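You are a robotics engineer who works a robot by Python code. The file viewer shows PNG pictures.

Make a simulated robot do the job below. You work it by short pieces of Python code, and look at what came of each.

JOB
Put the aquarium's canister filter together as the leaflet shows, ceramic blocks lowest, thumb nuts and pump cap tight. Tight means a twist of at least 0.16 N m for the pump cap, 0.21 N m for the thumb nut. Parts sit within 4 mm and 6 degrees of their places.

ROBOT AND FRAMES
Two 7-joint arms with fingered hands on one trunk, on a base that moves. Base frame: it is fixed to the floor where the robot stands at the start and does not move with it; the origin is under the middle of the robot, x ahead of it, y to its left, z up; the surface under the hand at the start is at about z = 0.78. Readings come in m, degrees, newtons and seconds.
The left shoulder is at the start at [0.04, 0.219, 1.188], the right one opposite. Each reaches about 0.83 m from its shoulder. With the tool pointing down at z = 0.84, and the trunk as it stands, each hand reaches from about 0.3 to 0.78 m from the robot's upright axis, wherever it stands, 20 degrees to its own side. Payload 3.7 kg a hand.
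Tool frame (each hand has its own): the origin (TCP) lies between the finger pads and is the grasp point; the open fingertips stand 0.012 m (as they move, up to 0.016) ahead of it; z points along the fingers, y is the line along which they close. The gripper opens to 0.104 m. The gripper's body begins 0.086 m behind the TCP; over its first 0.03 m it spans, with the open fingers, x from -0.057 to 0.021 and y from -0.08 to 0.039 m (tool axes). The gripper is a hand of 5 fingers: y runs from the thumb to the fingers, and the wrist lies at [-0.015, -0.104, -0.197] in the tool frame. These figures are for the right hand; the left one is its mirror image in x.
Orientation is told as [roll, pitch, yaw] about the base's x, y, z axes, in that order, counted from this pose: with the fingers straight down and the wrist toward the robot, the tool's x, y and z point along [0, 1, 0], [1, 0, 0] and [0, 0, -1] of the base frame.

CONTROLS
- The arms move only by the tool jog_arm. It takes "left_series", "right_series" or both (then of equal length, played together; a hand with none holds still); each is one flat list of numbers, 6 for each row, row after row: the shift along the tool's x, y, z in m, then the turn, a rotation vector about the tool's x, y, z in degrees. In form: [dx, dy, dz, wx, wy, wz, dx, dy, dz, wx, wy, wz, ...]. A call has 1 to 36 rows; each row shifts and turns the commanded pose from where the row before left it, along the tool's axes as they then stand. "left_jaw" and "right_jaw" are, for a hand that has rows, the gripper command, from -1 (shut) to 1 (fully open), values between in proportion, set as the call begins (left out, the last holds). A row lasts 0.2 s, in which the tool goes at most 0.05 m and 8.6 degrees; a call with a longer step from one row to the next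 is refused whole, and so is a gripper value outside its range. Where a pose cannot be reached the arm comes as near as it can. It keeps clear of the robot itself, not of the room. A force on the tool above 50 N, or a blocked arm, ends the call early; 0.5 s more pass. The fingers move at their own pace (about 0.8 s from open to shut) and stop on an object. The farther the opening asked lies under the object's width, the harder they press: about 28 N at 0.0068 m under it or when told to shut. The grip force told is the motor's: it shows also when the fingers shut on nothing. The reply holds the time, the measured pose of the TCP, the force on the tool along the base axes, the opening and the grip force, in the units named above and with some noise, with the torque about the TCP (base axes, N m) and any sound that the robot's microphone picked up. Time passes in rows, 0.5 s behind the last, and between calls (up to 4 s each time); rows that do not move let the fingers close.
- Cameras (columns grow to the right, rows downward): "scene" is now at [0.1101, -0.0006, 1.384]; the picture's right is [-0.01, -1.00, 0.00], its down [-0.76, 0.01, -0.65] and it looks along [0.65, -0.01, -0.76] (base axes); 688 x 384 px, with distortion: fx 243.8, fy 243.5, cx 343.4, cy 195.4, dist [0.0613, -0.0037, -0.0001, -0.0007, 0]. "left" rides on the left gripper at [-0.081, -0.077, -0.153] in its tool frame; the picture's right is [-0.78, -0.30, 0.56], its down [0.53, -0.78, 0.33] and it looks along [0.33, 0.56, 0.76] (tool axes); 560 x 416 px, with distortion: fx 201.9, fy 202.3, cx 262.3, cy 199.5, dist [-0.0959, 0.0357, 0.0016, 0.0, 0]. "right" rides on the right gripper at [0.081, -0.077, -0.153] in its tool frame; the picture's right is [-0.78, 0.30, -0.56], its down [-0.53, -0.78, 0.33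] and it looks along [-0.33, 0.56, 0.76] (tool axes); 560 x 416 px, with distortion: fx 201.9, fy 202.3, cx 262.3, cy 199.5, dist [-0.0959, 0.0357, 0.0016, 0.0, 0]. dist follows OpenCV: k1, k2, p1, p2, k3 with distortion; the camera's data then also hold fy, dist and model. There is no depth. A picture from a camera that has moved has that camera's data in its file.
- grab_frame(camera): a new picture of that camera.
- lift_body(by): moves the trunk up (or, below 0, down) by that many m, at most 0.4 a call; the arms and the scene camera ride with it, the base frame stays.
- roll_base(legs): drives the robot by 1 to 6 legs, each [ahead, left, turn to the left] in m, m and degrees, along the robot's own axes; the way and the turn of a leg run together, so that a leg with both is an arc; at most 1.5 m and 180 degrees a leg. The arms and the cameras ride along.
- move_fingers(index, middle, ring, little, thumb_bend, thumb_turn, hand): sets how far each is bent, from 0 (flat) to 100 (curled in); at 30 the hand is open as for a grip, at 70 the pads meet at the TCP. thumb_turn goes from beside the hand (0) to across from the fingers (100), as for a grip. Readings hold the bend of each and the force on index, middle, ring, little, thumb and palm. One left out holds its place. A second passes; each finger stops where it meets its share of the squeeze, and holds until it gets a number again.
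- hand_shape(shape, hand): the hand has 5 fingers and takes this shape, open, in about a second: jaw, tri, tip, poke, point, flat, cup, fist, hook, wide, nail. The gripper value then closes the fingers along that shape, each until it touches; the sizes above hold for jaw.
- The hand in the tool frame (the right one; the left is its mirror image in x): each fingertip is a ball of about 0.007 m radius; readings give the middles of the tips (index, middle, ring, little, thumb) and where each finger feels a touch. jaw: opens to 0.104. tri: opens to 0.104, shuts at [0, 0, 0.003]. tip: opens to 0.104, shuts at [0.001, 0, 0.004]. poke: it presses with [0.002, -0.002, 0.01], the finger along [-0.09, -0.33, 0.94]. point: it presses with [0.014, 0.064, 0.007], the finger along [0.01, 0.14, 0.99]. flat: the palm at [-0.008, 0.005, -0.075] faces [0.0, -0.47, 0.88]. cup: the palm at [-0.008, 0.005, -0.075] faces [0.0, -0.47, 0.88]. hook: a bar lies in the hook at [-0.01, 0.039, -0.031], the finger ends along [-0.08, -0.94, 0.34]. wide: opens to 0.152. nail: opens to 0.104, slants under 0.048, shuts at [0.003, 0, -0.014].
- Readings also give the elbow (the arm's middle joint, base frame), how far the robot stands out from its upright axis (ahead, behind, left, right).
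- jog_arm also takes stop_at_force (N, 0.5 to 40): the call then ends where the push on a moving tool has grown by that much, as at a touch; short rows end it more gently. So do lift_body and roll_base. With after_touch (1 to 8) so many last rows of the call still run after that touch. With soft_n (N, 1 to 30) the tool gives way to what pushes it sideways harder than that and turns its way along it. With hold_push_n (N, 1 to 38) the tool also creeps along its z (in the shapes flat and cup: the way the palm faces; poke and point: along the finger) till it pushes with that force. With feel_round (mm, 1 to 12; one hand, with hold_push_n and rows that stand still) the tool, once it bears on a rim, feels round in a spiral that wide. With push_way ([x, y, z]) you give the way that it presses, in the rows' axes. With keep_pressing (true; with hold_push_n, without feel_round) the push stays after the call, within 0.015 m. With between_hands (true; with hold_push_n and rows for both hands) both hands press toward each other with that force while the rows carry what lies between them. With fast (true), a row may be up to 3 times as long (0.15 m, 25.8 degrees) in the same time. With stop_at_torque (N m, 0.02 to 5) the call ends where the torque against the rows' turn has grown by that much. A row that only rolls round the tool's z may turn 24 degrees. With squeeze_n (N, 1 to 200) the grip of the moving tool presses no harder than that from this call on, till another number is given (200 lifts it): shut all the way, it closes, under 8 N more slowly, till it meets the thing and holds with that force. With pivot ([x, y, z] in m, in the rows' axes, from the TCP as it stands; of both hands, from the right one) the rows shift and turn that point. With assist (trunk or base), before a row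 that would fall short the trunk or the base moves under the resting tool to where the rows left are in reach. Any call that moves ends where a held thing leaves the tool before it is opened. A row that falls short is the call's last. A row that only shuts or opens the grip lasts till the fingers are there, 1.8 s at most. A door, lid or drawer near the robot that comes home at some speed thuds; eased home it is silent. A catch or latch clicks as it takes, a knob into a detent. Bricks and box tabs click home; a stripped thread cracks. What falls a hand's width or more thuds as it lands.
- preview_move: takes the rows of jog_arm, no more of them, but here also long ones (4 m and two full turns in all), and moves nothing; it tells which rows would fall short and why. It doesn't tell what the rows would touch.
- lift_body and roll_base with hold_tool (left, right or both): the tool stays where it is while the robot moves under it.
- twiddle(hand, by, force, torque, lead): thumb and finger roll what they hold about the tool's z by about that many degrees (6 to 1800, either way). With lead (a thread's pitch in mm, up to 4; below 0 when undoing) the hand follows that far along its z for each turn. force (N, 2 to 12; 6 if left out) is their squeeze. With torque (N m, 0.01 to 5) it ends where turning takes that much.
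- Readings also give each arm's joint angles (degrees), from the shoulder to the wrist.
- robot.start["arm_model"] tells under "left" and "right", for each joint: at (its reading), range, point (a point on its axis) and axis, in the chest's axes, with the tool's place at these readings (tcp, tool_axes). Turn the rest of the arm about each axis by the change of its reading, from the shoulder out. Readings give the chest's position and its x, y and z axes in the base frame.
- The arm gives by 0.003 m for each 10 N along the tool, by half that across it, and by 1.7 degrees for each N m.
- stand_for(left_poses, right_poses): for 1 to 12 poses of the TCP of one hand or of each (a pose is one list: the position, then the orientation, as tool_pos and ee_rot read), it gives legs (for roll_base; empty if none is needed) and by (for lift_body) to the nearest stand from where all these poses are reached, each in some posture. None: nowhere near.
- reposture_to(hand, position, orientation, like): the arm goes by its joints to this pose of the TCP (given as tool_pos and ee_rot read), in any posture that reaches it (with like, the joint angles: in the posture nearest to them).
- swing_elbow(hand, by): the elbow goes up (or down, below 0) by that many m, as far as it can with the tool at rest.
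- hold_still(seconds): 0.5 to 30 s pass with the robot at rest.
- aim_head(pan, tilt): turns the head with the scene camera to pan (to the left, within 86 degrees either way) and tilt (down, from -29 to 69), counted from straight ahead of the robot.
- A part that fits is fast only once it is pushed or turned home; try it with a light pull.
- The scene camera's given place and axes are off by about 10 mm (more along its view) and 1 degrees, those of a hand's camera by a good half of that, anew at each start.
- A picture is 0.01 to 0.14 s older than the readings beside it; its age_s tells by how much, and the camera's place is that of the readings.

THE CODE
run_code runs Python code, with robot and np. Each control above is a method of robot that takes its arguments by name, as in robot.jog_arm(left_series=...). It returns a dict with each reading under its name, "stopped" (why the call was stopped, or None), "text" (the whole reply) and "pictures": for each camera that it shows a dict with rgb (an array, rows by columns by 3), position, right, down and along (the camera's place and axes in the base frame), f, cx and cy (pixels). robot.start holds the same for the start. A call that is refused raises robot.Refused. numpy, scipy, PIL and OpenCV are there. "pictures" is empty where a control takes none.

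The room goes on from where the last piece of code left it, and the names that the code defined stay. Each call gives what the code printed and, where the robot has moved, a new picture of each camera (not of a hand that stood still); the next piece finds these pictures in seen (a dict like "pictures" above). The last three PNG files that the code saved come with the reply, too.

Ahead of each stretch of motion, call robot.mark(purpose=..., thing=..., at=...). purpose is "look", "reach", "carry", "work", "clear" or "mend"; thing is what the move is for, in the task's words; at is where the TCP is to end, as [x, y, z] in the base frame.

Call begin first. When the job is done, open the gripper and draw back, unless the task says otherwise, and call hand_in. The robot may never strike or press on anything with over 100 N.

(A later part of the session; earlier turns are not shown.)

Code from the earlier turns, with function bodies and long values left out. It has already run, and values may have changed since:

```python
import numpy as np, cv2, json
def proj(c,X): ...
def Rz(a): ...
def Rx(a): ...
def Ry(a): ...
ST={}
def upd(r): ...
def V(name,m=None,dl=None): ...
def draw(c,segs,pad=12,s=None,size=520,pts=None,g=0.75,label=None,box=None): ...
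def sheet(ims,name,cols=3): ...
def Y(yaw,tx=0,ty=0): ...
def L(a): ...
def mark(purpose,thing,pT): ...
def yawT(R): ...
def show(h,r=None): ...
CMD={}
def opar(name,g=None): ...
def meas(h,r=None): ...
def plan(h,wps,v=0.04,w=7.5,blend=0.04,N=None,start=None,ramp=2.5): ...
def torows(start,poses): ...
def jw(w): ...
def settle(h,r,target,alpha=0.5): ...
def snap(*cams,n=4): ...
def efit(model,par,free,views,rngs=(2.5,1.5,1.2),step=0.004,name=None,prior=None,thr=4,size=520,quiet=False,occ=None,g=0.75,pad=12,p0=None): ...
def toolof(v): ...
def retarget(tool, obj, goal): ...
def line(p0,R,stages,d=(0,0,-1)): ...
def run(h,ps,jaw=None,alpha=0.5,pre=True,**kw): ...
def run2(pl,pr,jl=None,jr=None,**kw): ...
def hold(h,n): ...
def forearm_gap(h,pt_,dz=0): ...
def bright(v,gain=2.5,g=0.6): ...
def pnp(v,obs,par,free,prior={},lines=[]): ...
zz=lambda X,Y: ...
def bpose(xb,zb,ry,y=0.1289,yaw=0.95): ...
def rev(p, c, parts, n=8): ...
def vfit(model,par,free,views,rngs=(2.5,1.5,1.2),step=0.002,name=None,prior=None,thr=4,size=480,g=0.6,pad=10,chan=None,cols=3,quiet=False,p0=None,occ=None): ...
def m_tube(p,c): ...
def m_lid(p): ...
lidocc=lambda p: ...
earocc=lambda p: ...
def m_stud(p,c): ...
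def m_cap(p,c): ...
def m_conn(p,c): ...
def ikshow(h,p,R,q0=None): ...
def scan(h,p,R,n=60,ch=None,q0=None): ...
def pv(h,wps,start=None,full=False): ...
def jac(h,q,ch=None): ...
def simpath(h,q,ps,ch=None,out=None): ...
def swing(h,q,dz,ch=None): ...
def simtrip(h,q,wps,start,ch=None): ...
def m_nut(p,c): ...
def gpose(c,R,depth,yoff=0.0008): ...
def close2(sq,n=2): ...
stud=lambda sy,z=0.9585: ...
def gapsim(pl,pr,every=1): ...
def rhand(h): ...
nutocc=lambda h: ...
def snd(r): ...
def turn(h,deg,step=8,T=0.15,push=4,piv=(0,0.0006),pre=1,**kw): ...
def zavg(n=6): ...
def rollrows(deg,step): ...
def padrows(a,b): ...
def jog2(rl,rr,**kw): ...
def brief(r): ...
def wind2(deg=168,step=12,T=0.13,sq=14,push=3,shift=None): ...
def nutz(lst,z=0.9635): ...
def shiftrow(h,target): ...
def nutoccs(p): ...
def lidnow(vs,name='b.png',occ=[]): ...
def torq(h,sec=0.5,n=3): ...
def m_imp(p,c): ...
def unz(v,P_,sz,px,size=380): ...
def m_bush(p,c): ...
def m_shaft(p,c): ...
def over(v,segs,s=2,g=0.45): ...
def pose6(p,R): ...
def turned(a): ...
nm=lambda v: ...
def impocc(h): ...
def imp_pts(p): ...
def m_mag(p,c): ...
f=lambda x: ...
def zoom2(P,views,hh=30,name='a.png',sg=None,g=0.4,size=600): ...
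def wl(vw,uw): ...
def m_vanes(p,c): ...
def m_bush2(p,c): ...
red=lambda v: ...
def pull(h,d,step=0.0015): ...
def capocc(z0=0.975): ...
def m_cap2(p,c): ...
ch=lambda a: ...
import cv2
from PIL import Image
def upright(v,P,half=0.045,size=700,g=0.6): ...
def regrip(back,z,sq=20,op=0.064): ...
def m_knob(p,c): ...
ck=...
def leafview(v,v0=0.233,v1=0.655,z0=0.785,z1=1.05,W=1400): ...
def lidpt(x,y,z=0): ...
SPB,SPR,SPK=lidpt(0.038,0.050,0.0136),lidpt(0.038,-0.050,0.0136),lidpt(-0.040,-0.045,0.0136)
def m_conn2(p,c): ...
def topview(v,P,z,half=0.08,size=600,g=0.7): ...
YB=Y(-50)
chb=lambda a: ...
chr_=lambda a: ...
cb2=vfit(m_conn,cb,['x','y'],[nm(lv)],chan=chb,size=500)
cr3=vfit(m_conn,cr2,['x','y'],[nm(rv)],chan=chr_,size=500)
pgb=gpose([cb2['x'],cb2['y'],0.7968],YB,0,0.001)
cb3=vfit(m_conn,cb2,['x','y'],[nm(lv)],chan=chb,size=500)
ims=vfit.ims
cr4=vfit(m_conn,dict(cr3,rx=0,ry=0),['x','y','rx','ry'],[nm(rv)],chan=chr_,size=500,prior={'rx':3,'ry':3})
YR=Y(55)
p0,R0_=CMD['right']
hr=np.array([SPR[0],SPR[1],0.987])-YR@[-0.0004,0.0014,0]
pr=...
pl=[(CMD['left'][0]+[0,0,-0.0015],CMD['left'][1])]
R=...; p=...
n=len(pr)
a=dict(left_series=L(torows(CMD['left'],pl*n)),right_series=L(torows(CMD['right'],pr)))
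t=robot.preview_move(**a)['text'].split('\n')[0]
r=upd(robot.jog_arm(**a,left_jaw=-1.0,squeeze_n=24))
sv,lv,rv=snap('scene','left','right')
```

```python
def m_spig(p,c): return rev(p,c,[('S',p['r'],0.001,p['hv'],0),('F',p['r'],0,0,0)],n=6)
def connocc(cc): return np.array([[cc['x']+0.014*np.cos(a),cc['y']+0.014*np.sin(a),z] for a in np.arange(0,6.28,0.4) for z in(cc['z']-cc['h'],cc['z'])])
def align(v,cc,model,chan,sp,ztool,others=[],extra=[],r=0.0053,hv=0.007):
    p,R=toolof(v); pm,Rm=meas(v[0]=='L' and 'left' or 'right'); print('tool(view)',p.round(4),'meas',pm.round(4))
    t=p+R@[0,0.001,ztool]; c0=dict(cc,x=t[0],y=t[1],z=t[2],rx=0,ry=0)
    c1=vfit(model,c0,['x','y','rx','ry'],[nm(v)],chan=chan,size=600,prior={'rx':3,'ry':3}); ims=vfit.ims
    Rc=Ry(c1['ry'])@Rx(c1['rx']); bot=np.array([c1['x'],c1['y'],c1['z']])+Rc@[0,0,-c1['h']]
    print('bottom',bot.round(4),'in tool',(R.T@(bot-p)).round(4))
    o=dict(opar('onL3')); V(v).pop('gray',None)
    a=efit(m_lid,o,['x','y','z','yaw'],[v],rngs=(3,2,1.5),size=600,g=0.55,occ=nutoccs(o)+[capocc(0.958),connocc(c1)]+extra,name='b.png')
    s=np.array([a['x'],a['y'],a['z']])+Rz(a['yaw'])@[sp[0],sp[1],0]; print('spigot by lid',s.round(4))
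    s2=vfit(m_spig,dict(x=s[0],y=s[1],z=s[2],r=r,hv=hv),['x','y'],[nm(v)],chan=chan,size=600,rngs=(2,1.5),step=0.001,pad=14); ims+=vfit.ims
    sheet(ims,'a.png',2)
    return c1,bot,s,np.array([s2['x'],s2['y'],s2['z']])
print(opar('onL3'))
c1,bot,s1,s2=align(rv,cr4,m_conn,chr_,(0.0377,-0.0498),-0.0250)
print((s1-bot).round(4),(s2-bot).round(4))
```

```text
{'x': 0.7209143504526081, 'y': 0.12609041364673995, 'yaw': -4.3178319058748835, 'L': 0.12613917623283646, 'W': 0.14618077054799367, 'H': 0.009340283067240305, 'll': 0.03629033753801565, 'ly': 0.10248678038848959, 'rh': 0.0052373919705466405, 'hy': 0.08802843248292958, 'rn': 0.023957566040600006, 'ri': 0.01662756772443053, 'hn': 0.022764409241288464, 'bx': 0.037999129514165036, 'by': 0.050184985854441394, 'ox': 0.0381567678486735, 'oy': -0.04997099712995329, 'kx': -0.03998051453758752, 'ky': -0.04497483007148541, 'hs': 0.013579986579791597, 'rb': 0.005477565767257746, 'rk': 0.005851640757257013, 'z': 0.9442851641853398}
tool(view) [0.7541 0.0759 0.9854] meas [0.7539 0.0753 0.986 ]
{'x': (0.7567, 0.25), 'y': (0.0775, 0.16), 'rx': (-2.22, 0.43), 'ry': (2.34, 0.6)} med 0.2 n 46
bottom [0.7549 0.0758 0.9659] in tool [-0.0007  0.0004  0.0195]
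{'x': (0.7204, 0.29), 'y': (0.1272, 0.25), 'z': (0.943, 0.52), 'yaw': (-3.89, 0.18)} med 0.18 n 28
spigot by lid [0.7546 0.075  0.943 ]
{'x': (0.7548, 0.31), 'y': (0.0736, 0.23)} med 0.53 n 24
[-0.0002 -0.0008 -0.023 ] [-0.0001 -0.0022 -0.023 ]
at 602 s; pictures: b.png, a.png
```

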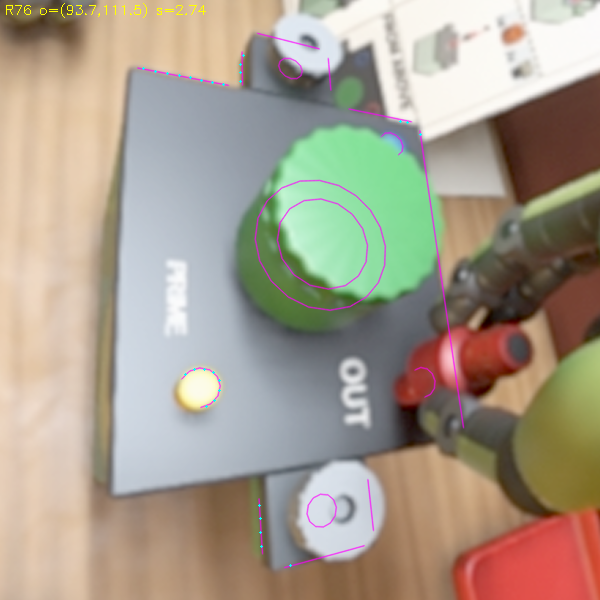

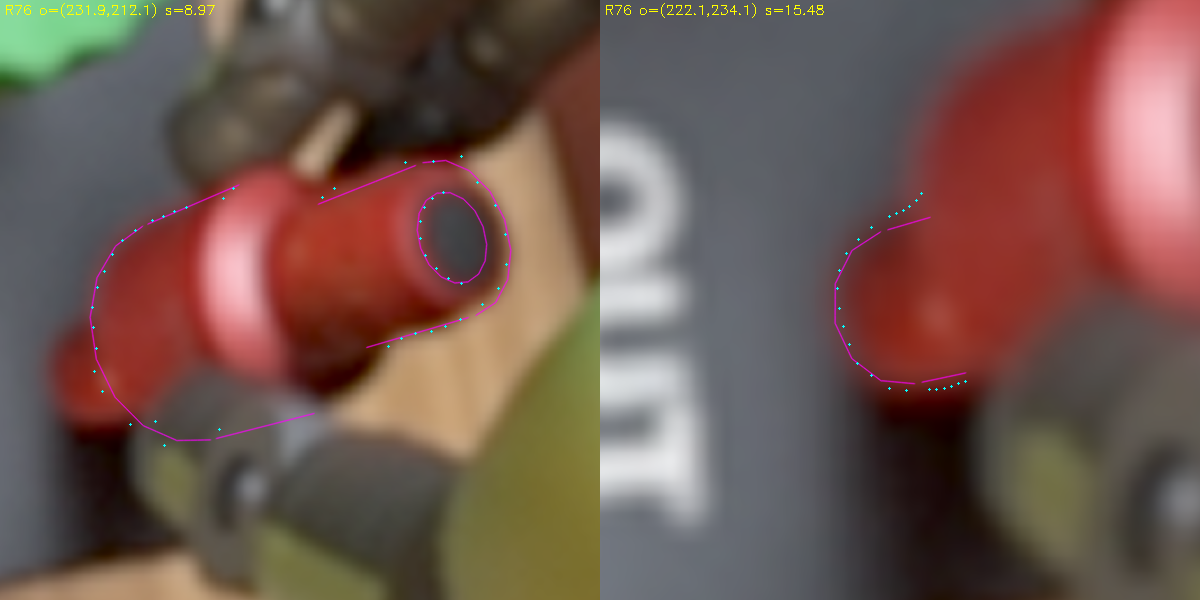

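```python
CMD['right']=meas('right'); p0,R0_=CMD['right']
pv_,Rv_=toolof(rv)
Rc=Ry(1.4)@Rx(-1.7); bot_m=bot+(p0-pv_)
goal=np.array([bot_m[0]-0.0001,bot_m[1]-0.0018,bot_m[2]-0.002])
p1,R1=retarget((p0,R0_),(bot_m,Rc),(goal,np.eye(3))); print(p1.round(4),yawT(R1))
ps=[(p1,R1),(p1+[0,0,-0.002],R1)]+line(p1+[0,0,-0.002],R1,[(0.021,0.002)])
mark('carry','red connector',ps[-1][0])
r=run('right',ps,stop_at_force=5); snd(r)
sv,rv=snap('scene','right')
zoom2(SPR,[rv,sv],hh=45,name='a.png',g=0.6)
p,R=meas('right'); print('bottom z',(p+R@[0,0,0.0195])[2], ST['right_fingertips'])
```

```text
[0.7533 0.0729 0.984 ] [-0.2 -2.  54.9]
right t 604.4 p [0.7536 0.0714 0.9699] rpy [-0.4 -2.1 55. ] F [ 0.2  1.9 -2.4] M [ 0.    0.   -0.02] w 0.0156 g 23.9 ff [12.5, 12.9, 0.0, 0.0, 21.7, 0.1] bend [64.0, 63.0, 100.0, 100.0, 63.0, 100.0]
   q [61.5, 70.5, -63.6, 131.1, 69.0, -58.6, 21.2] elbow [ 0.594 -0.301  1.14 ] chest [0.318  0.1556 1.1893] stopped: stopped in row 11 (right hand): the force on the tool changed by as much as was asked; the commanded pose now lies on the row's line, as far along as the tool got
    left_touch : [[-0.0061, 0.0118, 0.0022], [0.0071, 0.0122, 0.0037], None, None, [-0.0001, -0.0112, 0.0019]]
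    right_touch : [[0.0068, 0.0111, 0.0045], [-0.0072, 0.0124, 0.0038], None, None, [0.0, -0.0116, 0.0031]]
    right joints allow a turn about the tool's z of : [130.0, -200.0]
    stopped in row 11 (right hand) : the force on the tool changed by as much as was asked; the commanded pose now lies on the row's line, as far along as the tool got
   err mm [ 0.4 -1.2  8.6] deg [-0.09 -0.18  0.1 ]
views ['S89', 'R77']
bottom z 0.9501036498837286 [[0.0091, 0.0141, 0.0045], [-0.0079, 0.0163, 0.0039], [-0.026, -0.0044, -0.0657], [-0.0364, -0.0046, -0.0712], [0.0009, -0.0149, 0.0027]]
at 604 s; pictures: scene, right, a.png
```

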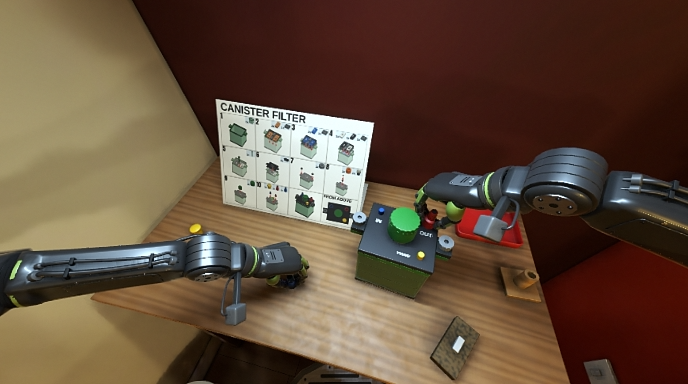

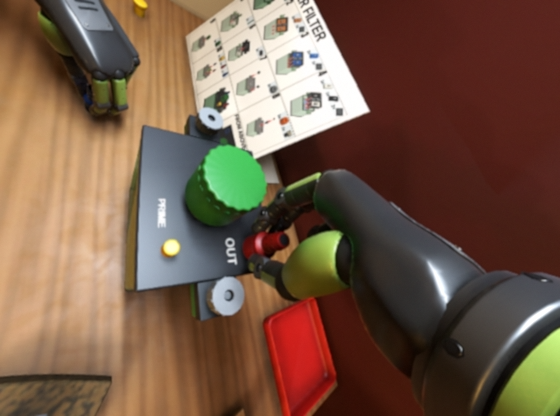

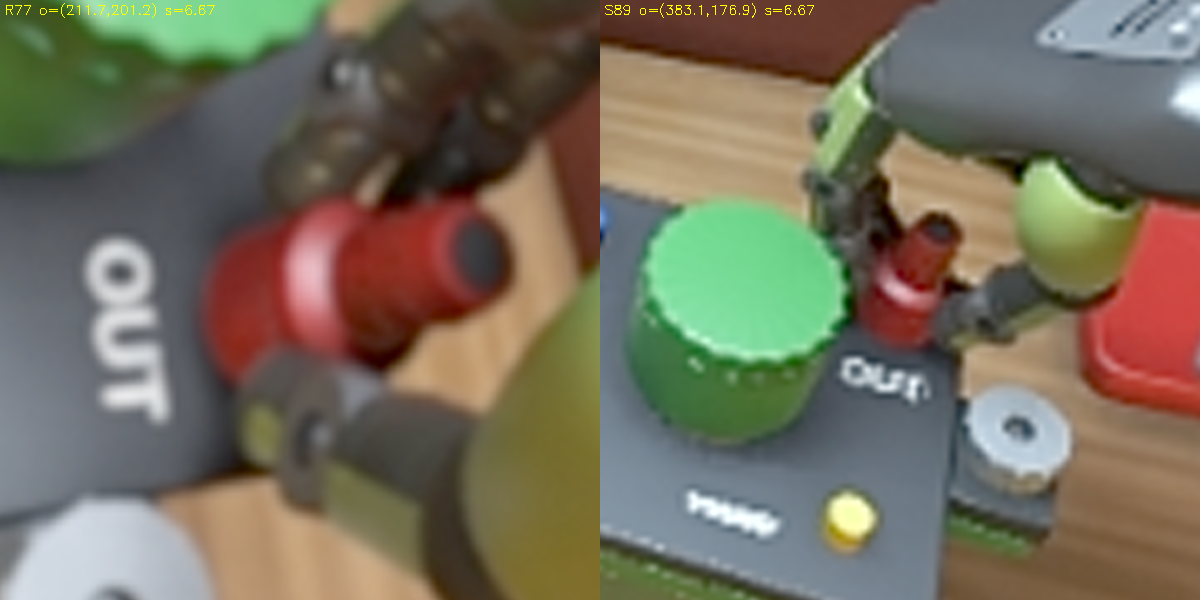

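```python
p,R=meas('right')
mark('work','red connector',p+[0,0,-0.006])
r=upd(robot.jog_arm(right_series=L([np.r_[R.T@np.array([0,0.0006,0]),0,0,0]]+[np.zeros(6)]*7),hold_push_n=16)); show('right',r); snd(r); CMD['right']=meas('right')
sv,rv=snap('scene','right')
p,R=meas('right'); print('bottom z',(p+R@[0,0,0.0195])[2], ST['right_fingertips'])
c2=vfit(m_conn,dict(c1,x=SPR[0],y=SPR[1],z=0.990,rx=0,ry=0),['x','y','z','rx','ry'],[nm(rv),nm(sv)],chan=chr_,size=600,prior={'rx':3,'ry':3,'x':1,'y':1},name='a.png',rngs=(3,2,1.5))
```

```text
right t 606.2 p [0.7524 0.0735 0.9617] rpy [-0.7 -2.5 55. ] F [-0.7 -1.8 13.1] M [-0.03  0.02  0.01] w 0.0161 g 24.3 ff [12.8, 14.0, 0.0, 0.0, 24.9, 0.1] bend [65.0, 64.0, 100.0, 100.0, 63.0, 100.0]
   q [60.0, 70.4, -64.1, 130.9, 66.9, -57.1, 21.3] elbow [ 0.597 -0.301  1.136] chest [0.3155 0.1546 1.1888] stopped: None
    left_mean force : [-0.05, -0.14, -0.18]
    left_touch : [[-0.0055, 0.0119, 0.0027], [0.006, 0.012, 0.0032], None, None, [0.0006, -0.0111, 0.0024]]
    right_mean force : [-1.31, -0.71, 11.42]
    right_touch : [[0.0073, 0.0107, 0.0029], [-0.0067, 0.0127, 0.0033], None, None, [-0.0003, -0.0109, 0.0018]]
    right joints allow a turn about the tool's z of : [130.0, -200.0]
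    heard : snap
   SOUND ['heard: snap']
views ['S90', 'R78']
bottom z 0.9423619386978572 [[0.0091, 0.0139, 0.0029], [-0.0078, 0.0161, 0.0031], [-0.026, -0.0044, -0.0657], [-0.0364, -0.0046, -0.0712], [-0.0002, -0.016, 0.0036]]
{'x': (0.7544, 0.59), 'y': (0.0735, 0.15), 'z': (0.9891, 0.65), 'rx': (1.28, 0.39), 'ry': (-0.65, 0.55)} med 0.45 n 116
at 606 s; pictures: scene, right, a.png
```

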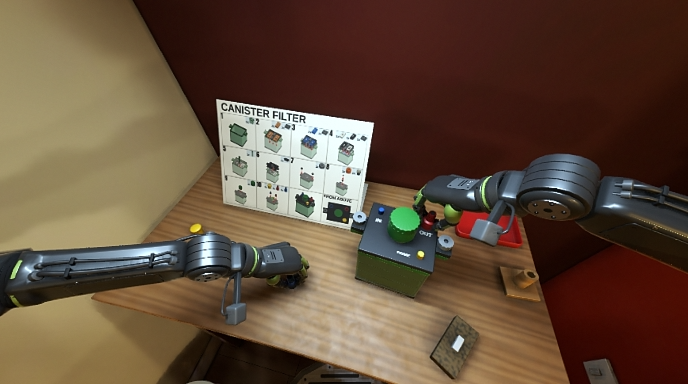

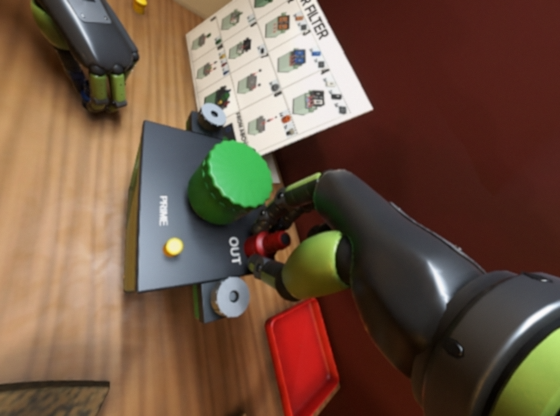

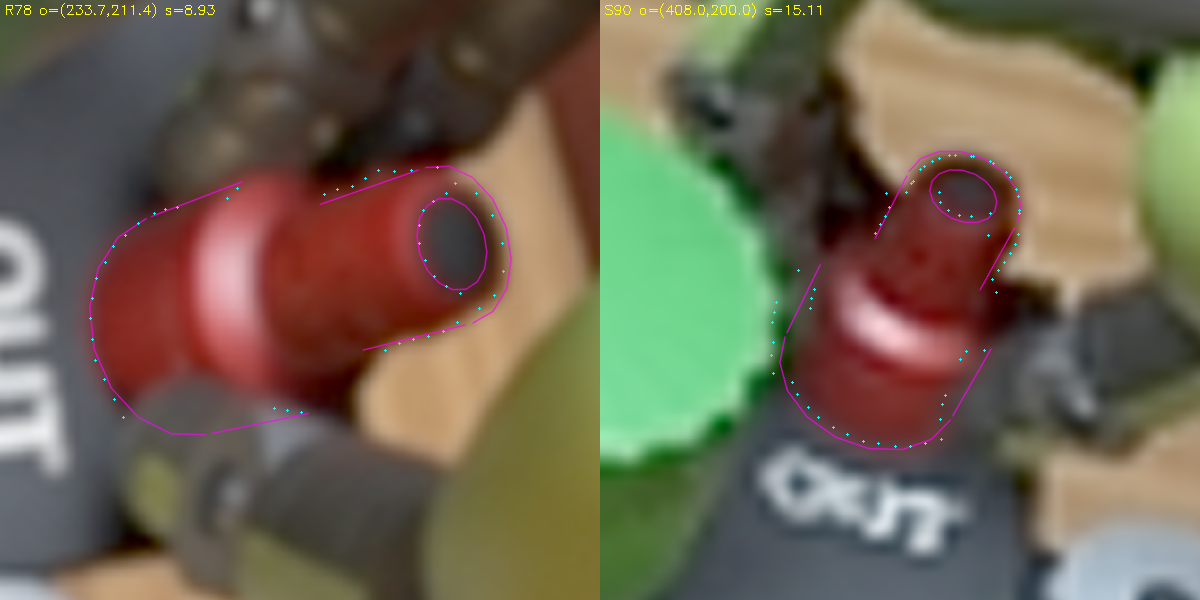

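```python
def lightpull(h,F0,target=-3.0,k0=0.00042):
    d=k0*(F0-target); r=pull(h,d); F=r[h+'_mean force'][2]; print('   F',F,'k mm/N',round(d/max(F0-F,0.1)*1000,2))
    if F>target+1.0:
        k=min(d/max(F0-F,0.1),0.0008); r=pull(h,k*(F-target)); print('   F',r[h+'_mean force'][2])
    return r
r=lightpull('right',14)
rv=snap('right')
c3=vfit(m_conn,c2,['x','y','rx','ry'],[nm(rv)],chan=chr_,size=600,prior={'rx':3,'ry':3},name='a.png')
```

```text
right t 607.9 p [0.7531 0.0725 0.9627] rpy [-0.5 -2.2 55. ] F [-0.7  0.4  2.4] M [0.   0.02 0.03] w 0.0161 g 24.3 ff [13.2, 13.5, 0.0, 0.1, 23.0, 0.0] bend [65.0, 64.0, 100.0, 100.0, 63.0, 100.0]
   q [60.3, 70.2, -63.9, 130.9, 67.6, -57.9, 21.3] elbow [ 0.595 -0.3    1.136] chest [0.3176 0.156  1.188 ] stopped: None
    left_mean force : [-0.1, -0.04, 0.42]
    left_touch : [[-0.0066, 0.0125, 0.0037], [0.0074, 0.0126, 0.0031], None, None, [0.0002, -0.0108, 0.0019]]
    right_mean force : [-0.37, 1.01, 2.77]
    right_touch : [[0.0067, 0.0116, 0.0027], [-0.0066, 0.0124, 0.0033], None, None, [-0.0005, -0.0111, 0.0027]]
    right joints allow a turn about the tool's z of : [130.0, -200.0]
   rose mm 0.7
   F 2.77 k mm/N 0.64
right t 609.2 p [0.7534 0.0728 0.9636] rpy [-0.5 -2.  55. ] F [-0.1  1.5 -3.2] M [-0.07 -0.    0.02] w 0.0157 g 24.4 ff [12.8, 12.7, 0.0, 0.0, 21.4, 0.1] bend [65.0, 63.0, 100.0, 100.0, 63.0, 100.0]
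   q [60.4, 70.3, -63.8, 131.0, 67.8, -58.1, 21.3] elbow [ 0.595 -0.3    1.136] chest [0.3176 0.1556 1.19  ] stopped: None
    left_mean force : [-0.12, 0.0, 0.03]
    left_touch : [[-0.0066, 0.0123, 0.0031], [0.0065, 0.0127, 0.0026], None, None, [-0.0001, -0.0111, 0.0017]]
    right_mean force : [0.3, 1.62, -3.78]
    right_touch : [[0.0071, 0.0109, 0.0028], [-0.0071, 0.0123, 0.0034], None, None, [0.0003, -0.011, 0.0033]]
    right joints allow a turn about the tool's z of : [130.0, -200.0]
   rose mm 0.7
   F -3.78
views ['R79']
{'x': (0.7546, 0.29), 'y': (0.0737, 0.16), 'rx': (0.52, 0.44), 'ry': (-0.35, 0.57)} med 0.3 n 47
at 609 s; pictures: scene, a.png
```

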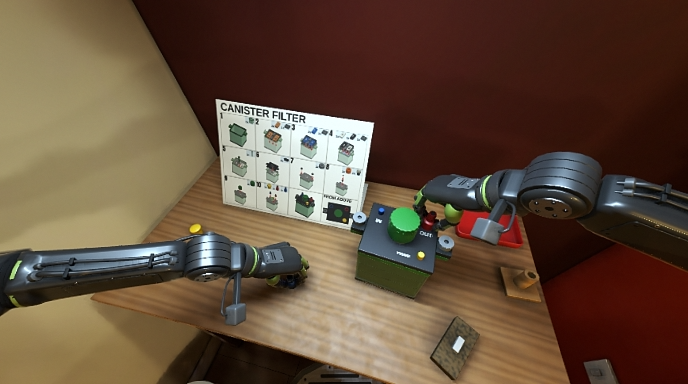

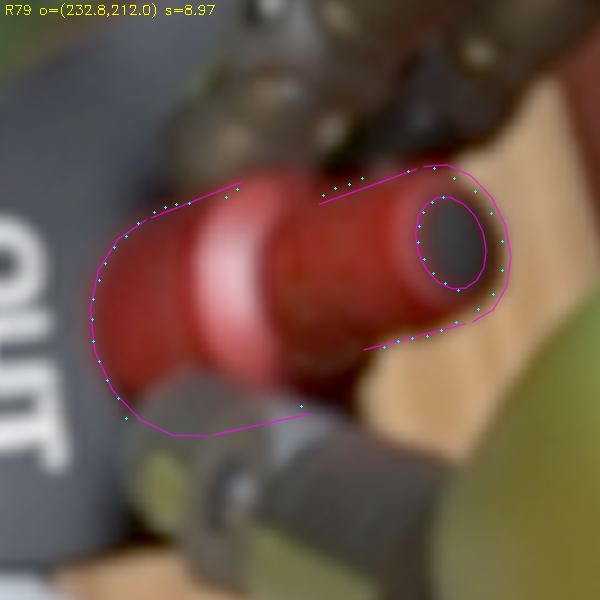

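```python
CMD['left']=meas('left'); CMD['right']=meas('right')
lv=snap('left'); p,R=toolof(lv)
cb4=vfit(m_conn,dict(cb3,z=0.8256,rx=0,ry=0),['x','y','rx','ry'],[nm(lv)],chan=chb,size=500,prior={'rx':3,'ry':3},name='a.png'); print('blue in tool',R.T@(np.array([cb4['x'],cb4['y'],cb4['z']])-p),p,CMD['left'][0],ST['left_fingertips'])
YB2=Y(-62); hb2=np.array([SPB[0],SPB[1],0.9655+0.0180])-YB2@[0.0,0.001,0]
p0,R0_=CMD['right']; RR=np.array([0.63,-0.17,0.96])
pr=hold('right',2)+plan('right',[(p0+[0,0,0.062],R0_,0.015),(np.array([0.70,-0.07,1.02]),Y(68),0.06),(RR,Y(82))],v=0.03,ramp=2.5)
p0,R0_=CMD['left']
pl=plan('left',[(p0+[0,0,0.07],R0_,0.04),(np.array([0.675,0.29,1.005]),Y(-56),0.07),(hb2+[-0.002,0.004,0.022],YB2,0.02),(hb2,YB2)],v=0.03,ramp=3)
print(len(pl),len(pr)); n=max(len(pl),len(pr)); gapsim(pl+[pl[-1]]*(n-len(pl)),pr+[pr[-1]]*(n-len(pr)))
```

```text
views ['L92']
{'x': (0.6146, 0.28), 'y': (0.3506, 0.17), 'rx': (0.59, 0.43), 'ry': (-1.9, 0.55)} med 0.2 n 45
blue in tool [-0.00137379  0.00040926 -0.02691318] [0.61538311 0.35177269 0.79868662] [0.61460634 0.35165055 0.79886332] [[-0.0086, 0.0142, 0.0026], [0.0089, 0.0165, 0.003], [0.0249, -0.0056, -0.0665], [0.0376, -0.0048, -0.07], [-0.0006, -0.016, 0.0017]]
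16 16
[0.615 0.352 0.804] [0.753 0.073 0.963] gap 0.35 elb [0.4  0.66 1.1 ] [ 0.6  -0.3   1.14] [  65   56 -101  122   51  -35   13] [ 60  70 -64 130  68 -58  21]
[0.615 0.352 0.818] [0.753 0.073 0.963] gap 0.343 elb [0.4  0.67 1.11] [ 0.6  -0.3   1.14] [  66   57 -101  124   53  -37   13] [ 60  70 -64 130  68 -58  21]
[0.615 0.351 0.842] [0.753 0.073 0.969] gap 0.336 elb [0.4  0.67 1.12] [ 0.6  -0.3   1.14] [  69   58 -100  127   56  -39   13] [ 61  70 -63 131  69 -59  21]
[0.619 0.347 0.871] [0.753 0.073 0.987] gap 0.327 elb [0.4  0.67 1.13] [ 0.6  -0.3   1.14] [ 73  58 -99 129  60 -42  13] [ 63  70 -62 131  71 -61  21]
[0.627 0.339 0.897] [0.753 0.072 1.016] gap 0.318 elb [0.41 0.67 1.15] [ 0.6  -0.3   1.15] [ 77  56 -97 130  66 -45  12] [ 67  70 -60 131  76 -65  21]
[0.638 0.328 0.922] [0.744 0.048 1.024] gap 0.316 elb [0.43 0.66 1.16] [ 0.58 -0.31  1.16] [ 81  54 -95 129  71 -47  12] [ 67  75 -58 132  83 -63  14]
[0.649 0.317 0.946] [0.734 0.021 1.023] gap 0.318 elb [0.44 0.66 1.17] [ 0.55 -0.33  1.18] [ 84  51 -93 127  75 -49  11] [ 66  82 -58 132  90 -60   5]
[0.661 0.304 0.969] [ 0.723 -0.007  1.022] gap 0.322 elb [0.46 0.65 1.18] [ 0.52 -0.35  1.19] [ 87  48 -92 125  80 -52  11] [ 64  89 -58 132  97 -57  -5]
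[0.676 0.287 0.987] [ 0.713 -0.035  1.02 ] gap 0.325 elb [0.48 0.64 1.19] [ 0.49 -0.36  1.21] [ 89  43 -90 122  83 -53  10] [ 63  96 -58 132 104 -55 -16]
[0.692 0.267 0.999] [ 0.701 -0.061  1.016] gap 0.328 elb [0.5  0.62 1.19] [ 0.46 -0.36  1.22] [ 90  38 -89 118  85 -54   9] [ 62 101 -61 131 111 -54 -27]
[0.71  0.244 1.005] [ 0.687 -0.086  1.007] gap 0.331 elb [0.53 0.6  1.19] [ 0.43 -0.36  1.23] [ 91  33 -89 113  86 -55   8] [ 62 107 -64 130 118 -53 -39]
[0.727 0.221 1.005] [ 0.673 -0.109  0.996] gap 0.335 elb [0.55 0.58 1.19] [ 0.41 -0.36  1.24] [ 91  27 -89 107  87 -55   7] [ 63 111 -69 129 123 -53 -51]
[0.745 0.198 1.005] [ 0.657 -0.131  0.983] gap 0.341 elb [0.56 0.55 1.19] [ 0.39 -0.36  1.25] [ 91  22 -88 102  88 -55   4] [ 63 115 -74 128 126 -54 -61]
[0.759 0.179 1.001] [ 0.642 -0.153  0.97 ] gap 0.353 elb [0.58 0.53 1.19] [ 0.37 -0.36  1.25] [ 90  18 -88  96  89 -54   2] [ 64 118 -79 126 129 -56 -71]
[0.762 0.175 0.988] [ 0.633 -0.166  0.963] gap 0.365 elb [0.58 0.53 1.18] [ 0.37 -0.36  1.25] [ 89  17 -89  95  88 -53   2] [ 65 119 -82 125 130 -57 -77]
[0.762 0.174 0.984] [ 0.63 -0.17  0.96] gap 0.369 elb [0.58 0.53 1.18] [ 0.36 -0.36  1.25] [ 88  17 -90  95  87 -53   2] [ 65 119 -83 125 130 -58 -79]
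at 609 s; pictures: a.png
```

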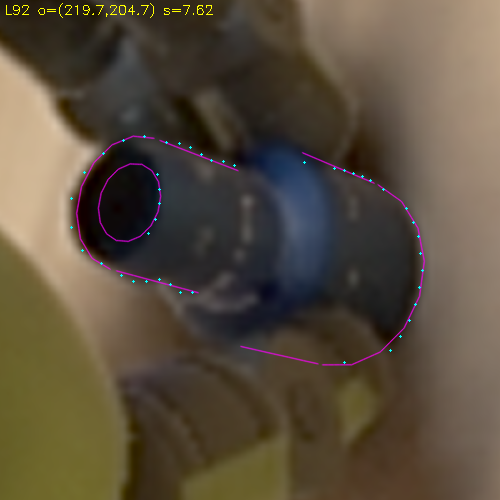

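```python
mark('carry','blue connector',hb2)
r=run2(pl,pr,jr=0.031); snd(r); print(ST['left_fingertips'])
sv,lv,rv=snap('scene','left','right')
c1,bot,s1,s2=align(lv,cb4,m_conn,chb,(0.038,0.0502),-0.0269)
print((s1-bot).round(4),(s2-bot).round(4))
```

```text
left t 614.3 p [0.7615 0.1746 0.9832] rpy [  0.2   0.  -61.8] F [-0.2 -0.8  0.2] M [0.01 0.03 0.01] w 0.0167 g 23.8 ff [12.0, 13.7, 0.0, 0.0, 20.8, 0.0] bend [65.0, 64.0, 100.0, 100.0, 62.0, 100.0]
   q [87.6, 17.4, -88.6, 96.4, 85.9, -53.9, 2.8] elbow [0.579 0.53  1.176] chest [0.3174 0.1528 1.1905] stopped: None
    left_touch : [[-0.006, 0.011, 0.0032], [0.0054, 0.012, 0.003], None, None, [0.0001, -0.0123, 0.0027]]
    left joints allow a turn about the tool's z of : [110.0, -160.0]
    right joints allow a turn about the tool's z of : [50.0, -110.0]
   err mm [-0.5  0.4  0.4] deg [ 0.12 -0.17  0.19]
right t 614.3 p [ 0.6295 -0.1721  0.9599] rpy [ 0.2  0.  81.9] F [ 0.5 -0.2  0.3] M [-0.01 -0.01  0.  ] w 0.0317 g 0.2 ff [0.1, 0.0, 0.0, 0.0, 0.0, 0.0] bend [58.0, 58.0, 95.0, 96.0, 58.0, 100.0]
   q [67.0, 119.7, -83.8, 125.1, 129.5, -58.8, -77.5] elbow [ 0.362 -0.351  1.248] chest [0.3174 0.1528 1.1905] stopped: None
   err mm [-0.5 -1.3  0.2] deg [ 0.12  0.28 -0.1 ]
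[[-0.0083, 0.0149, 0.0024], [0.0083, 0.0155, 0.0023], [0.0245, -0.0036, -0.0648], [0.0376, -0.0048, -0.07], [-0.0017, -0.016, 0.0021]]
views ['S91', 'L93', 'R80']
tool(view) [0.7617 0.1742 0.9845] meas [0.7616 0.1744 0.9839]
{'x': (0.7594, 0.28), 'y': (0.1739, 0.18), 'rx': (0.19, 0.46), 'ry': (-3.17, 0.53)} med 0.2 n 44
bottom [0.7619 0.1741 0.9669] in tool [0.     0.0002 0.0176]
{'x': (0.7214, 0.24), 'y': (0.126, 0.41), 'z': (0.9444, 0.58), 'yaw': (-4.33, 0.14)} med 0.08 n 25
spigot by lid [0.7631 0.1732 0.9444]
{'x': (0.7626, 0.36), 'y': (0.1731, 0.34)} med 0.56 n 16
[ 0.0011 -0.0009 -0.0225] [ 0.0007 -0.001  -0.0225]
at 614 s; pictures: scene, right, left, b.png, a.png
```

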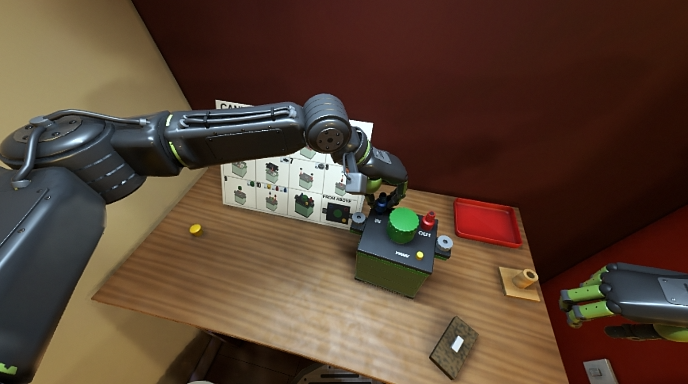

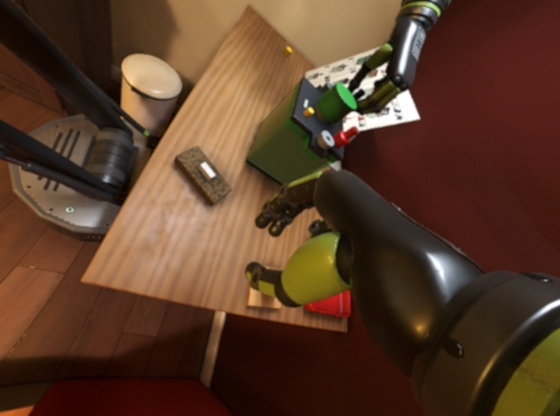

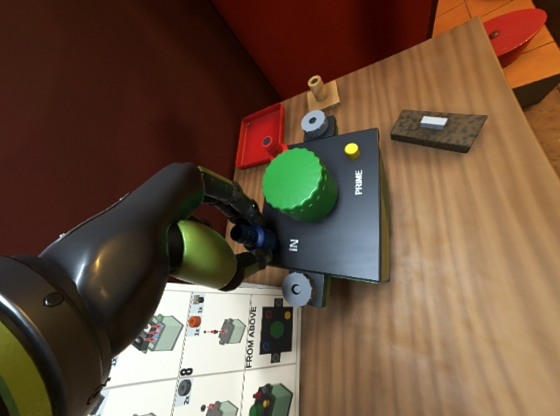

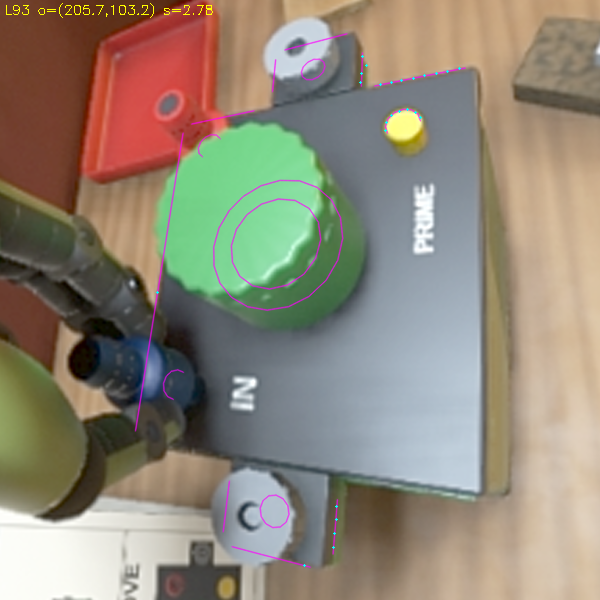

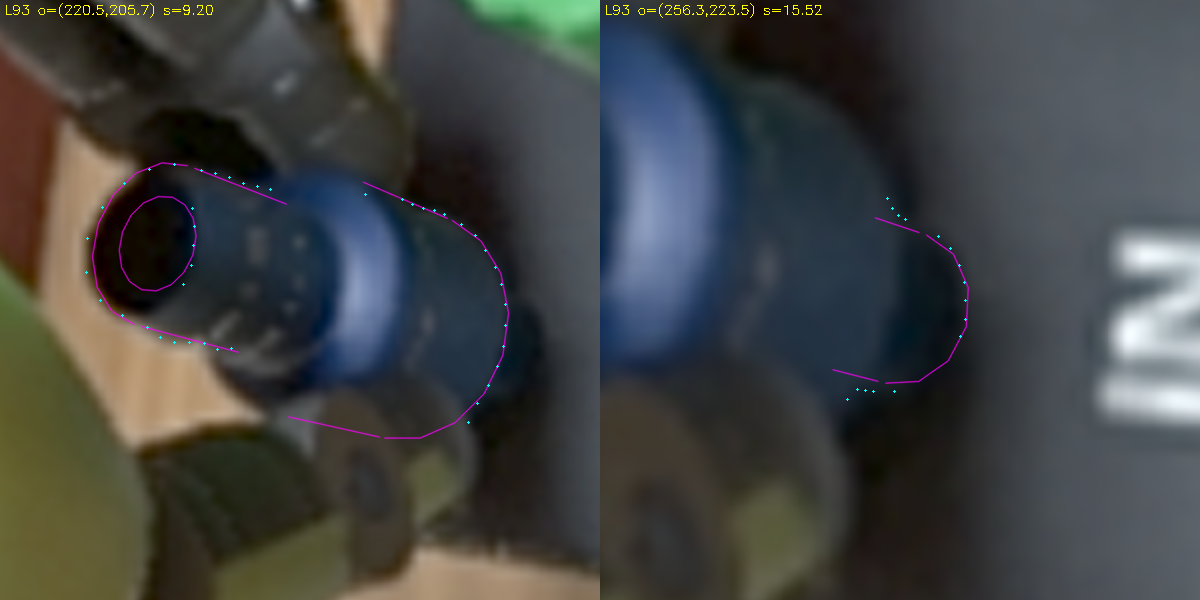

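```python
CMD['left']=meas('left'); p0,R0_=CMD['left']
pv_,Rv_=toolof(lv)
Rc=Ry(-1.3); bot_m=bot+(p0-pv_)
goal=np.array([bot_m[0]+0.0010,bot_m[1]-0.0009,bot_m[2]-0.002])
p1,R1=retarget((p0,R0_),(bot_m,Rc),(goal,np.eye(3))); print(p1.round(4),yawT(R1))
ps=[(p1,R1),(p1+[0,0,-0.002],R1)]+line(p1+[0,0,-0.002],R1,[(0.021,0.002)])
mark('carry','blue connector',ps[-1][0])
r=run('left',ps,stop_at_force=5); snd(r)
sv,lv=snap('scene','left')
zoom2(SPB,[lv,sv],hh=45,name='a.png',g=0.5)
p,R=meas('left'); print('bottom z',(p+R@[0,0,0.0176])[2], ST['left_fingertips'])
```

```text
[0.763  0.1735 0.9819] [ -0.9   0.6 -61.8]
left t 616.8 p [0.7613 0.1742 0.9694] rpy [ -1.2   0.6 -61.8] F [-2.1  0.  -2.5] M [-0.04  0.01 -0.01] w 0.0167 g 24.5 ff [10.2, 11.6, 0.1, 0.0, 20.7, 0.0] bend [65.0, 64.0, 100.0, 100.0, 63.0, 100.0]
   q [85.7, 16.7, -88.9, 94.7, 86.2, -53.6, 1.4] elbow [0.577 0.528 1.169] chest [0.3174 0.1537 1.1904] stopped: stopped in row 10 (left hand): the force on the tool changed by as much as was asked; the commanded pose now lies on the row's line, as far along as the tool got
    left_touch : [[-0.0063, 0.0111, 0.0026], [0.0079, 0.0119, 0.0032], None, None, [0.0018, -0.0111, 0.002]]
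    left joints allow a turn about the tool's z of : [100.0, -160.0]
    stopped in row 10 (left hand) : the force on the tool changed by as much as was asked; the commanded pose now lies on the row's line, as far along as the tool got
   err mm [-1.2  1.1 10.8] deg [-0.23  0.2  -0.02]
views ['S92', 'L94']
bottom z 0.9520517479233035 [[-0.0083, 0.0149, 0.0024], [0.0088, 0.0156, 0.0043], [0.0245, -0.0036, -0.0648], [0.0376, -0.0048, -0.07], [0.001, -0.0157, 0.0024]]
at 617 s; pictures: scene, left, a.png
```

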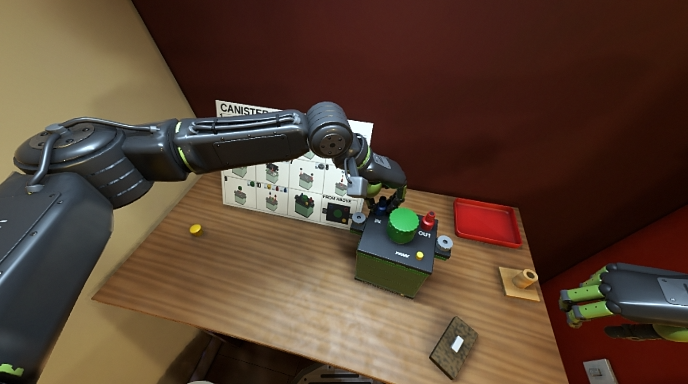

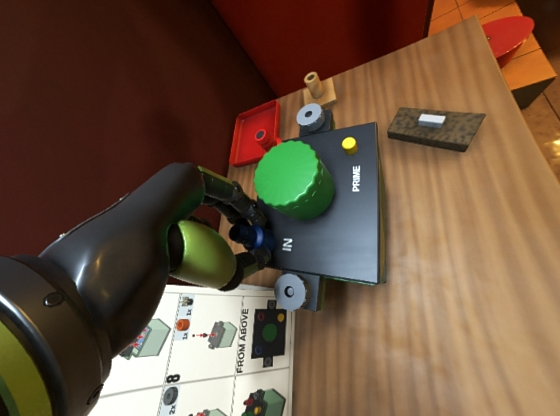

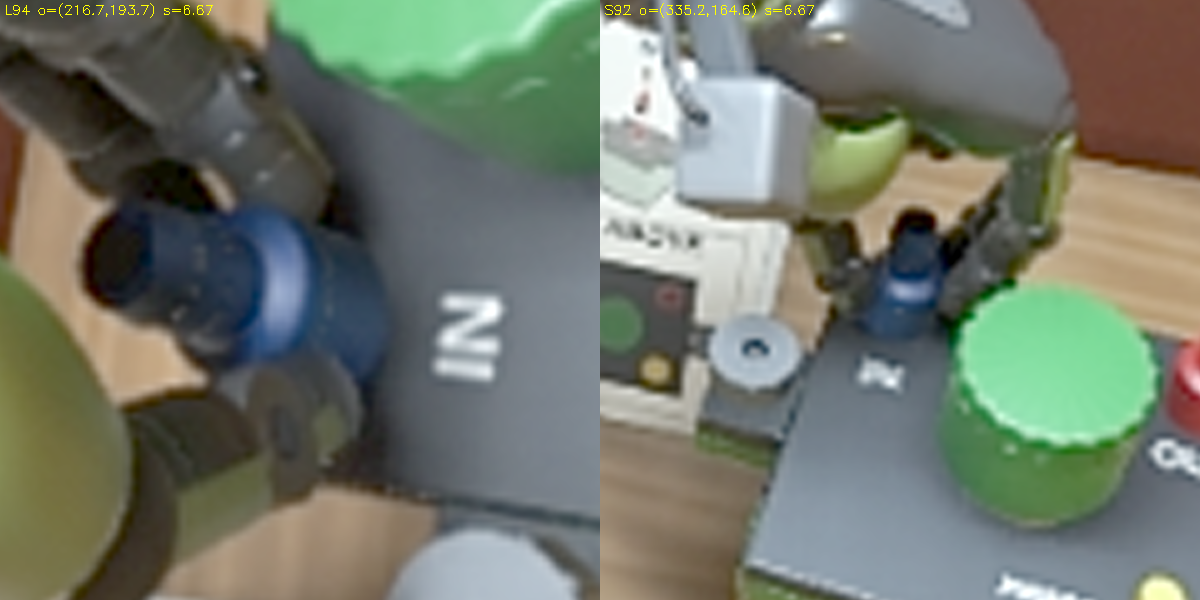

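```python
p,R=meas('left')
mark('work','blue connector',p+[0,0,-0.008])
r=upd(robot.jog_arm(left_series=L([np.r_[R.T@np.array([-0.0005,0,0]),0,0,0]]+[np.zeros(6)]*8),hold_push_n=16)); show('left',r); snd(r); CMD['left']=meas('left')
p,R=meas('left'); zb=(p+R@[0,0,0.0176])[2]; print('bottom z',zb, ST['left_fingertips'])
if 'snap' in r['text'] and zb<0.9455:
    F0=r['left_force'][2]
    r=lightpull('left',F0,target=-3,k0=0.00058)
sv,lv=snap('scene','left')
c2=vfit(m_conn,dict(c1,x=SPB[0],y=SPB[1],z=0.989,rx=0,ry=0),['x','y','z','rx','ry'],[nm(lv),nm(sv)],chan=chb,size=600,prior={'rx':3,'ry':3,'x':1,'y':1},name='a.png',rngs=(3,2,1.5))
```

```text
left t 618.9 p [0.7614 0.1729 0.9602] rpy [ -0.8   0.1 -61.6] F [-3.2  2.7 12.4] M [ 0.02 -0.02  0.  ] w 0.0171 g 24.0 ff [8.6, 12.3, 0.0, 0.1, 23.6, 0.0] bend [66.0, 65.0, 100.0, 100.0, 62.0, 100.0]
   q [84.5, 16.7, -89.4, 94.7, 84.5, -52.4, 1.7] elbow [0.577 0.527 1.163] chest [0.3168 0.1537 1.1908] stopped: None
    left_mean force : [-1.07, 3.65, 11.23]
    left_touch : [[-0.0066, 0.0102, 0.0022], [0.0076, 0.0112, 0.0019], None, None, [0.0015, -0.0122, 0.0023]]
    right_mean force : [-0.01, 0.06, -0.08]
    left joints allow a turn about the tool's z of : [100.0, -160.0]
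    heard : snap
   SOUND ['heard: snap']
bottom z 0.9430108040866293 [[-0.0078, 0.0142, 0.0038], [0.009, 0.0143, 0.0025], [0.0245, -0.0036, -0.0648], [0.0376, -0.0048, -0.07], [0.001, -0.0157, 0.0024]]
left t 620.8 p [0.7611 0.1729 0.9609] rpy [ -1.1   0.4 -61.9] F [-0.5  1.2  1.7] M [-0.01 -0.04 -0.02] w 0.0168 g 23.6 ff [10.1, 13.0, 0.1, 0.1, 21.8, 0.0] bend [66.0, 65.0, 100.0, 100.0, 63.0, 100.0]
   q [84.6, 16.7, -89.2, 94.8, 84.9, -53.0, 1.6] elbow [0.579 0.525 1.162] chest [0.3168 0.1538 1.1898] stopped: None
    left_mean force : [-0.2, 1.04, 0.7]
    left_touch : [[-0.0063, 0.0109, 0.0016], [0.0069, 0.0109, 0.0022], None, None, [0.0008, -0.0114, 0.0017]]
    right_mean force : [0.02, 0.07, 0.0]
    left joints allow a turn about the tool's z of : [100.0, -160.0]
   rose mm 0.5
   F 0.7 k mm/N 0.76
left t 622.0 p [0.7616 0.1736 0.9625] rpy [ -1.1   0.5 -61.9] F [-0.3  1.3 -4.8] M [ 0.   -0.01  0.02] w 0.0165 g 24.5 ff [10.9, 12.8, 0.1, 0.0, 20.5, 0.0] bend [65.0, 64.0, 100.0, 100.0, 63.0, 100.0]
   q [84.7, 16.7, -89.1, 94.8, 85.0, -53.2, 1.7] elbow [0.579 0.525 1.162] chest [0.3171 0.154  1.1898] stopped: None
    left_mean force : [0.13, 1.13, -3.74]
    left_touch : [[-0.007, 0.0102, 0.0034], [0.0061, 0.012, 0.0032], None, None, [0.0015, -0.0112, 0.0021]]
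    right_mean force : [0.06, -0.07, -0.08]
    left joints allow a turn about the tool's z of : [100.0, -160.0]
   rose mm 1.0
   F -3.74
views ['S93', 'L95']
{'x': (0.7626, 0.76), 'y': (0.1727, 0.24), 'z': (0.9875, 0.87), 'rx': (3.01, 0.48), 'ry': (0.95, 0.68)} med 0.63 n 107
at 622 s; pictures: scene, left, a.png
```

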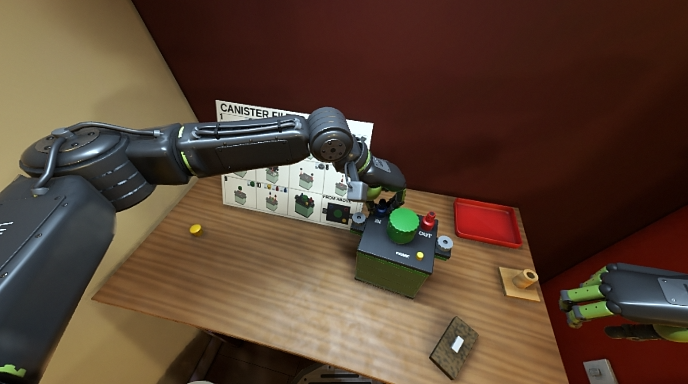

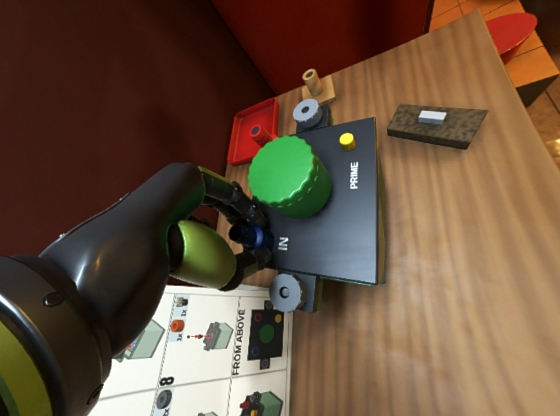

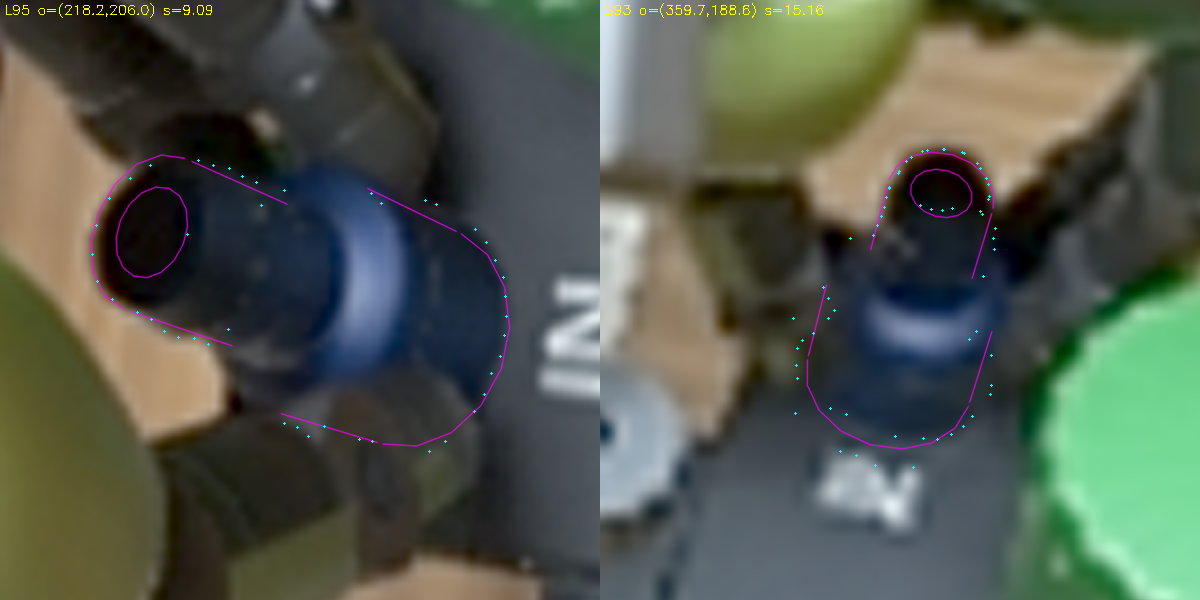

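```python
def m_knob2(p,c): return rev(p,c,[('B',p['r1'],0,0,0),('F',p['r1'],0,0,0),('F',p['r1'],0,-p['h1'],0),('S',p['r'],-p['h']+0.001,-p['h']+0.010,0),('F',p['r'],0,-p['h'],0)])
ims=[]
for v in('R39','R40','L80','L74'):
    c=V(v); a=vfit(m_knob,ck,['x','y'],[nm(v)],quiet=True,chan=lambda a:(a[...,0]+a[...,1])*0.75-a[...,2]*1.5+60)
    ims.append(draw(c,m_knob2(dict(a,h1=0.006),c)[0],size=450,g=1.0,label=v,pad=4))
    ims.append(upright(v,[a['x'],a['y'],0.795],half=0.03,size=450,g=1.0))
sheet(ims,'a.png',4)
# other views of the knob from low down
out=[]
for k in range(1,81):
    for pre in 'RL':
        v=pre+str(k)
        try: c=V(v)
        except Exception: continue
        d=np.array([ck['x'],ck['y'],0.8])-c['position']; m=proj(c,np.array([[ck['x'],ck['y'],0.8]]))[0]
        if d@c['R'][2]>0.05 and 10<m[0]<550 and 10<m[1]<406: out.append((round(float(np.degrees(np.arctan2(-d[2],np.hypot(d[0],d[1]))))),round(float(np.linalg.norm(d)),2),v))
print(sorted(out)[:30])
```

```text
[(10, 0.88, 'R74'), (10, 0.88, 'R75'), (11, 0.92, 'R4'), (12, 0.93, 'R3'), (13, 0.88, 'R65'), (13, 0.88, 'R66'), (13, 0.88, 'R67'), (13, 0.88, 'R68'), (13, 0.88, 'R69'), (13, 0.88, 'R70'), (13, 0.88, 'R71'), (13, 0.88, 'R73'), (13, 0.89, 'R72'), (14, 0.66, 'R6'), (19, 0.66, 'R5'), (19, 0.95, 'R80'), (20, 0.96, 'R2'), (22, 0.43, 'L32'), (23, 0.51, 'L15'), (23, 0.66, 'R26'), (23, 0.8, 'R42'), (25, 0.44, 'L17'), (25, 0.74, 'R45'), (25, 0.74, 'R46'), (25, 0.81, 'R41'), (25, 0.83, 'R54'), (25, 0.83, 'R55'), (25, 0.83, 'R56'), (25, 0.83, 'R57'), (26, 0.44, 'L31')]
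at 622 s; pictures: a.png
```

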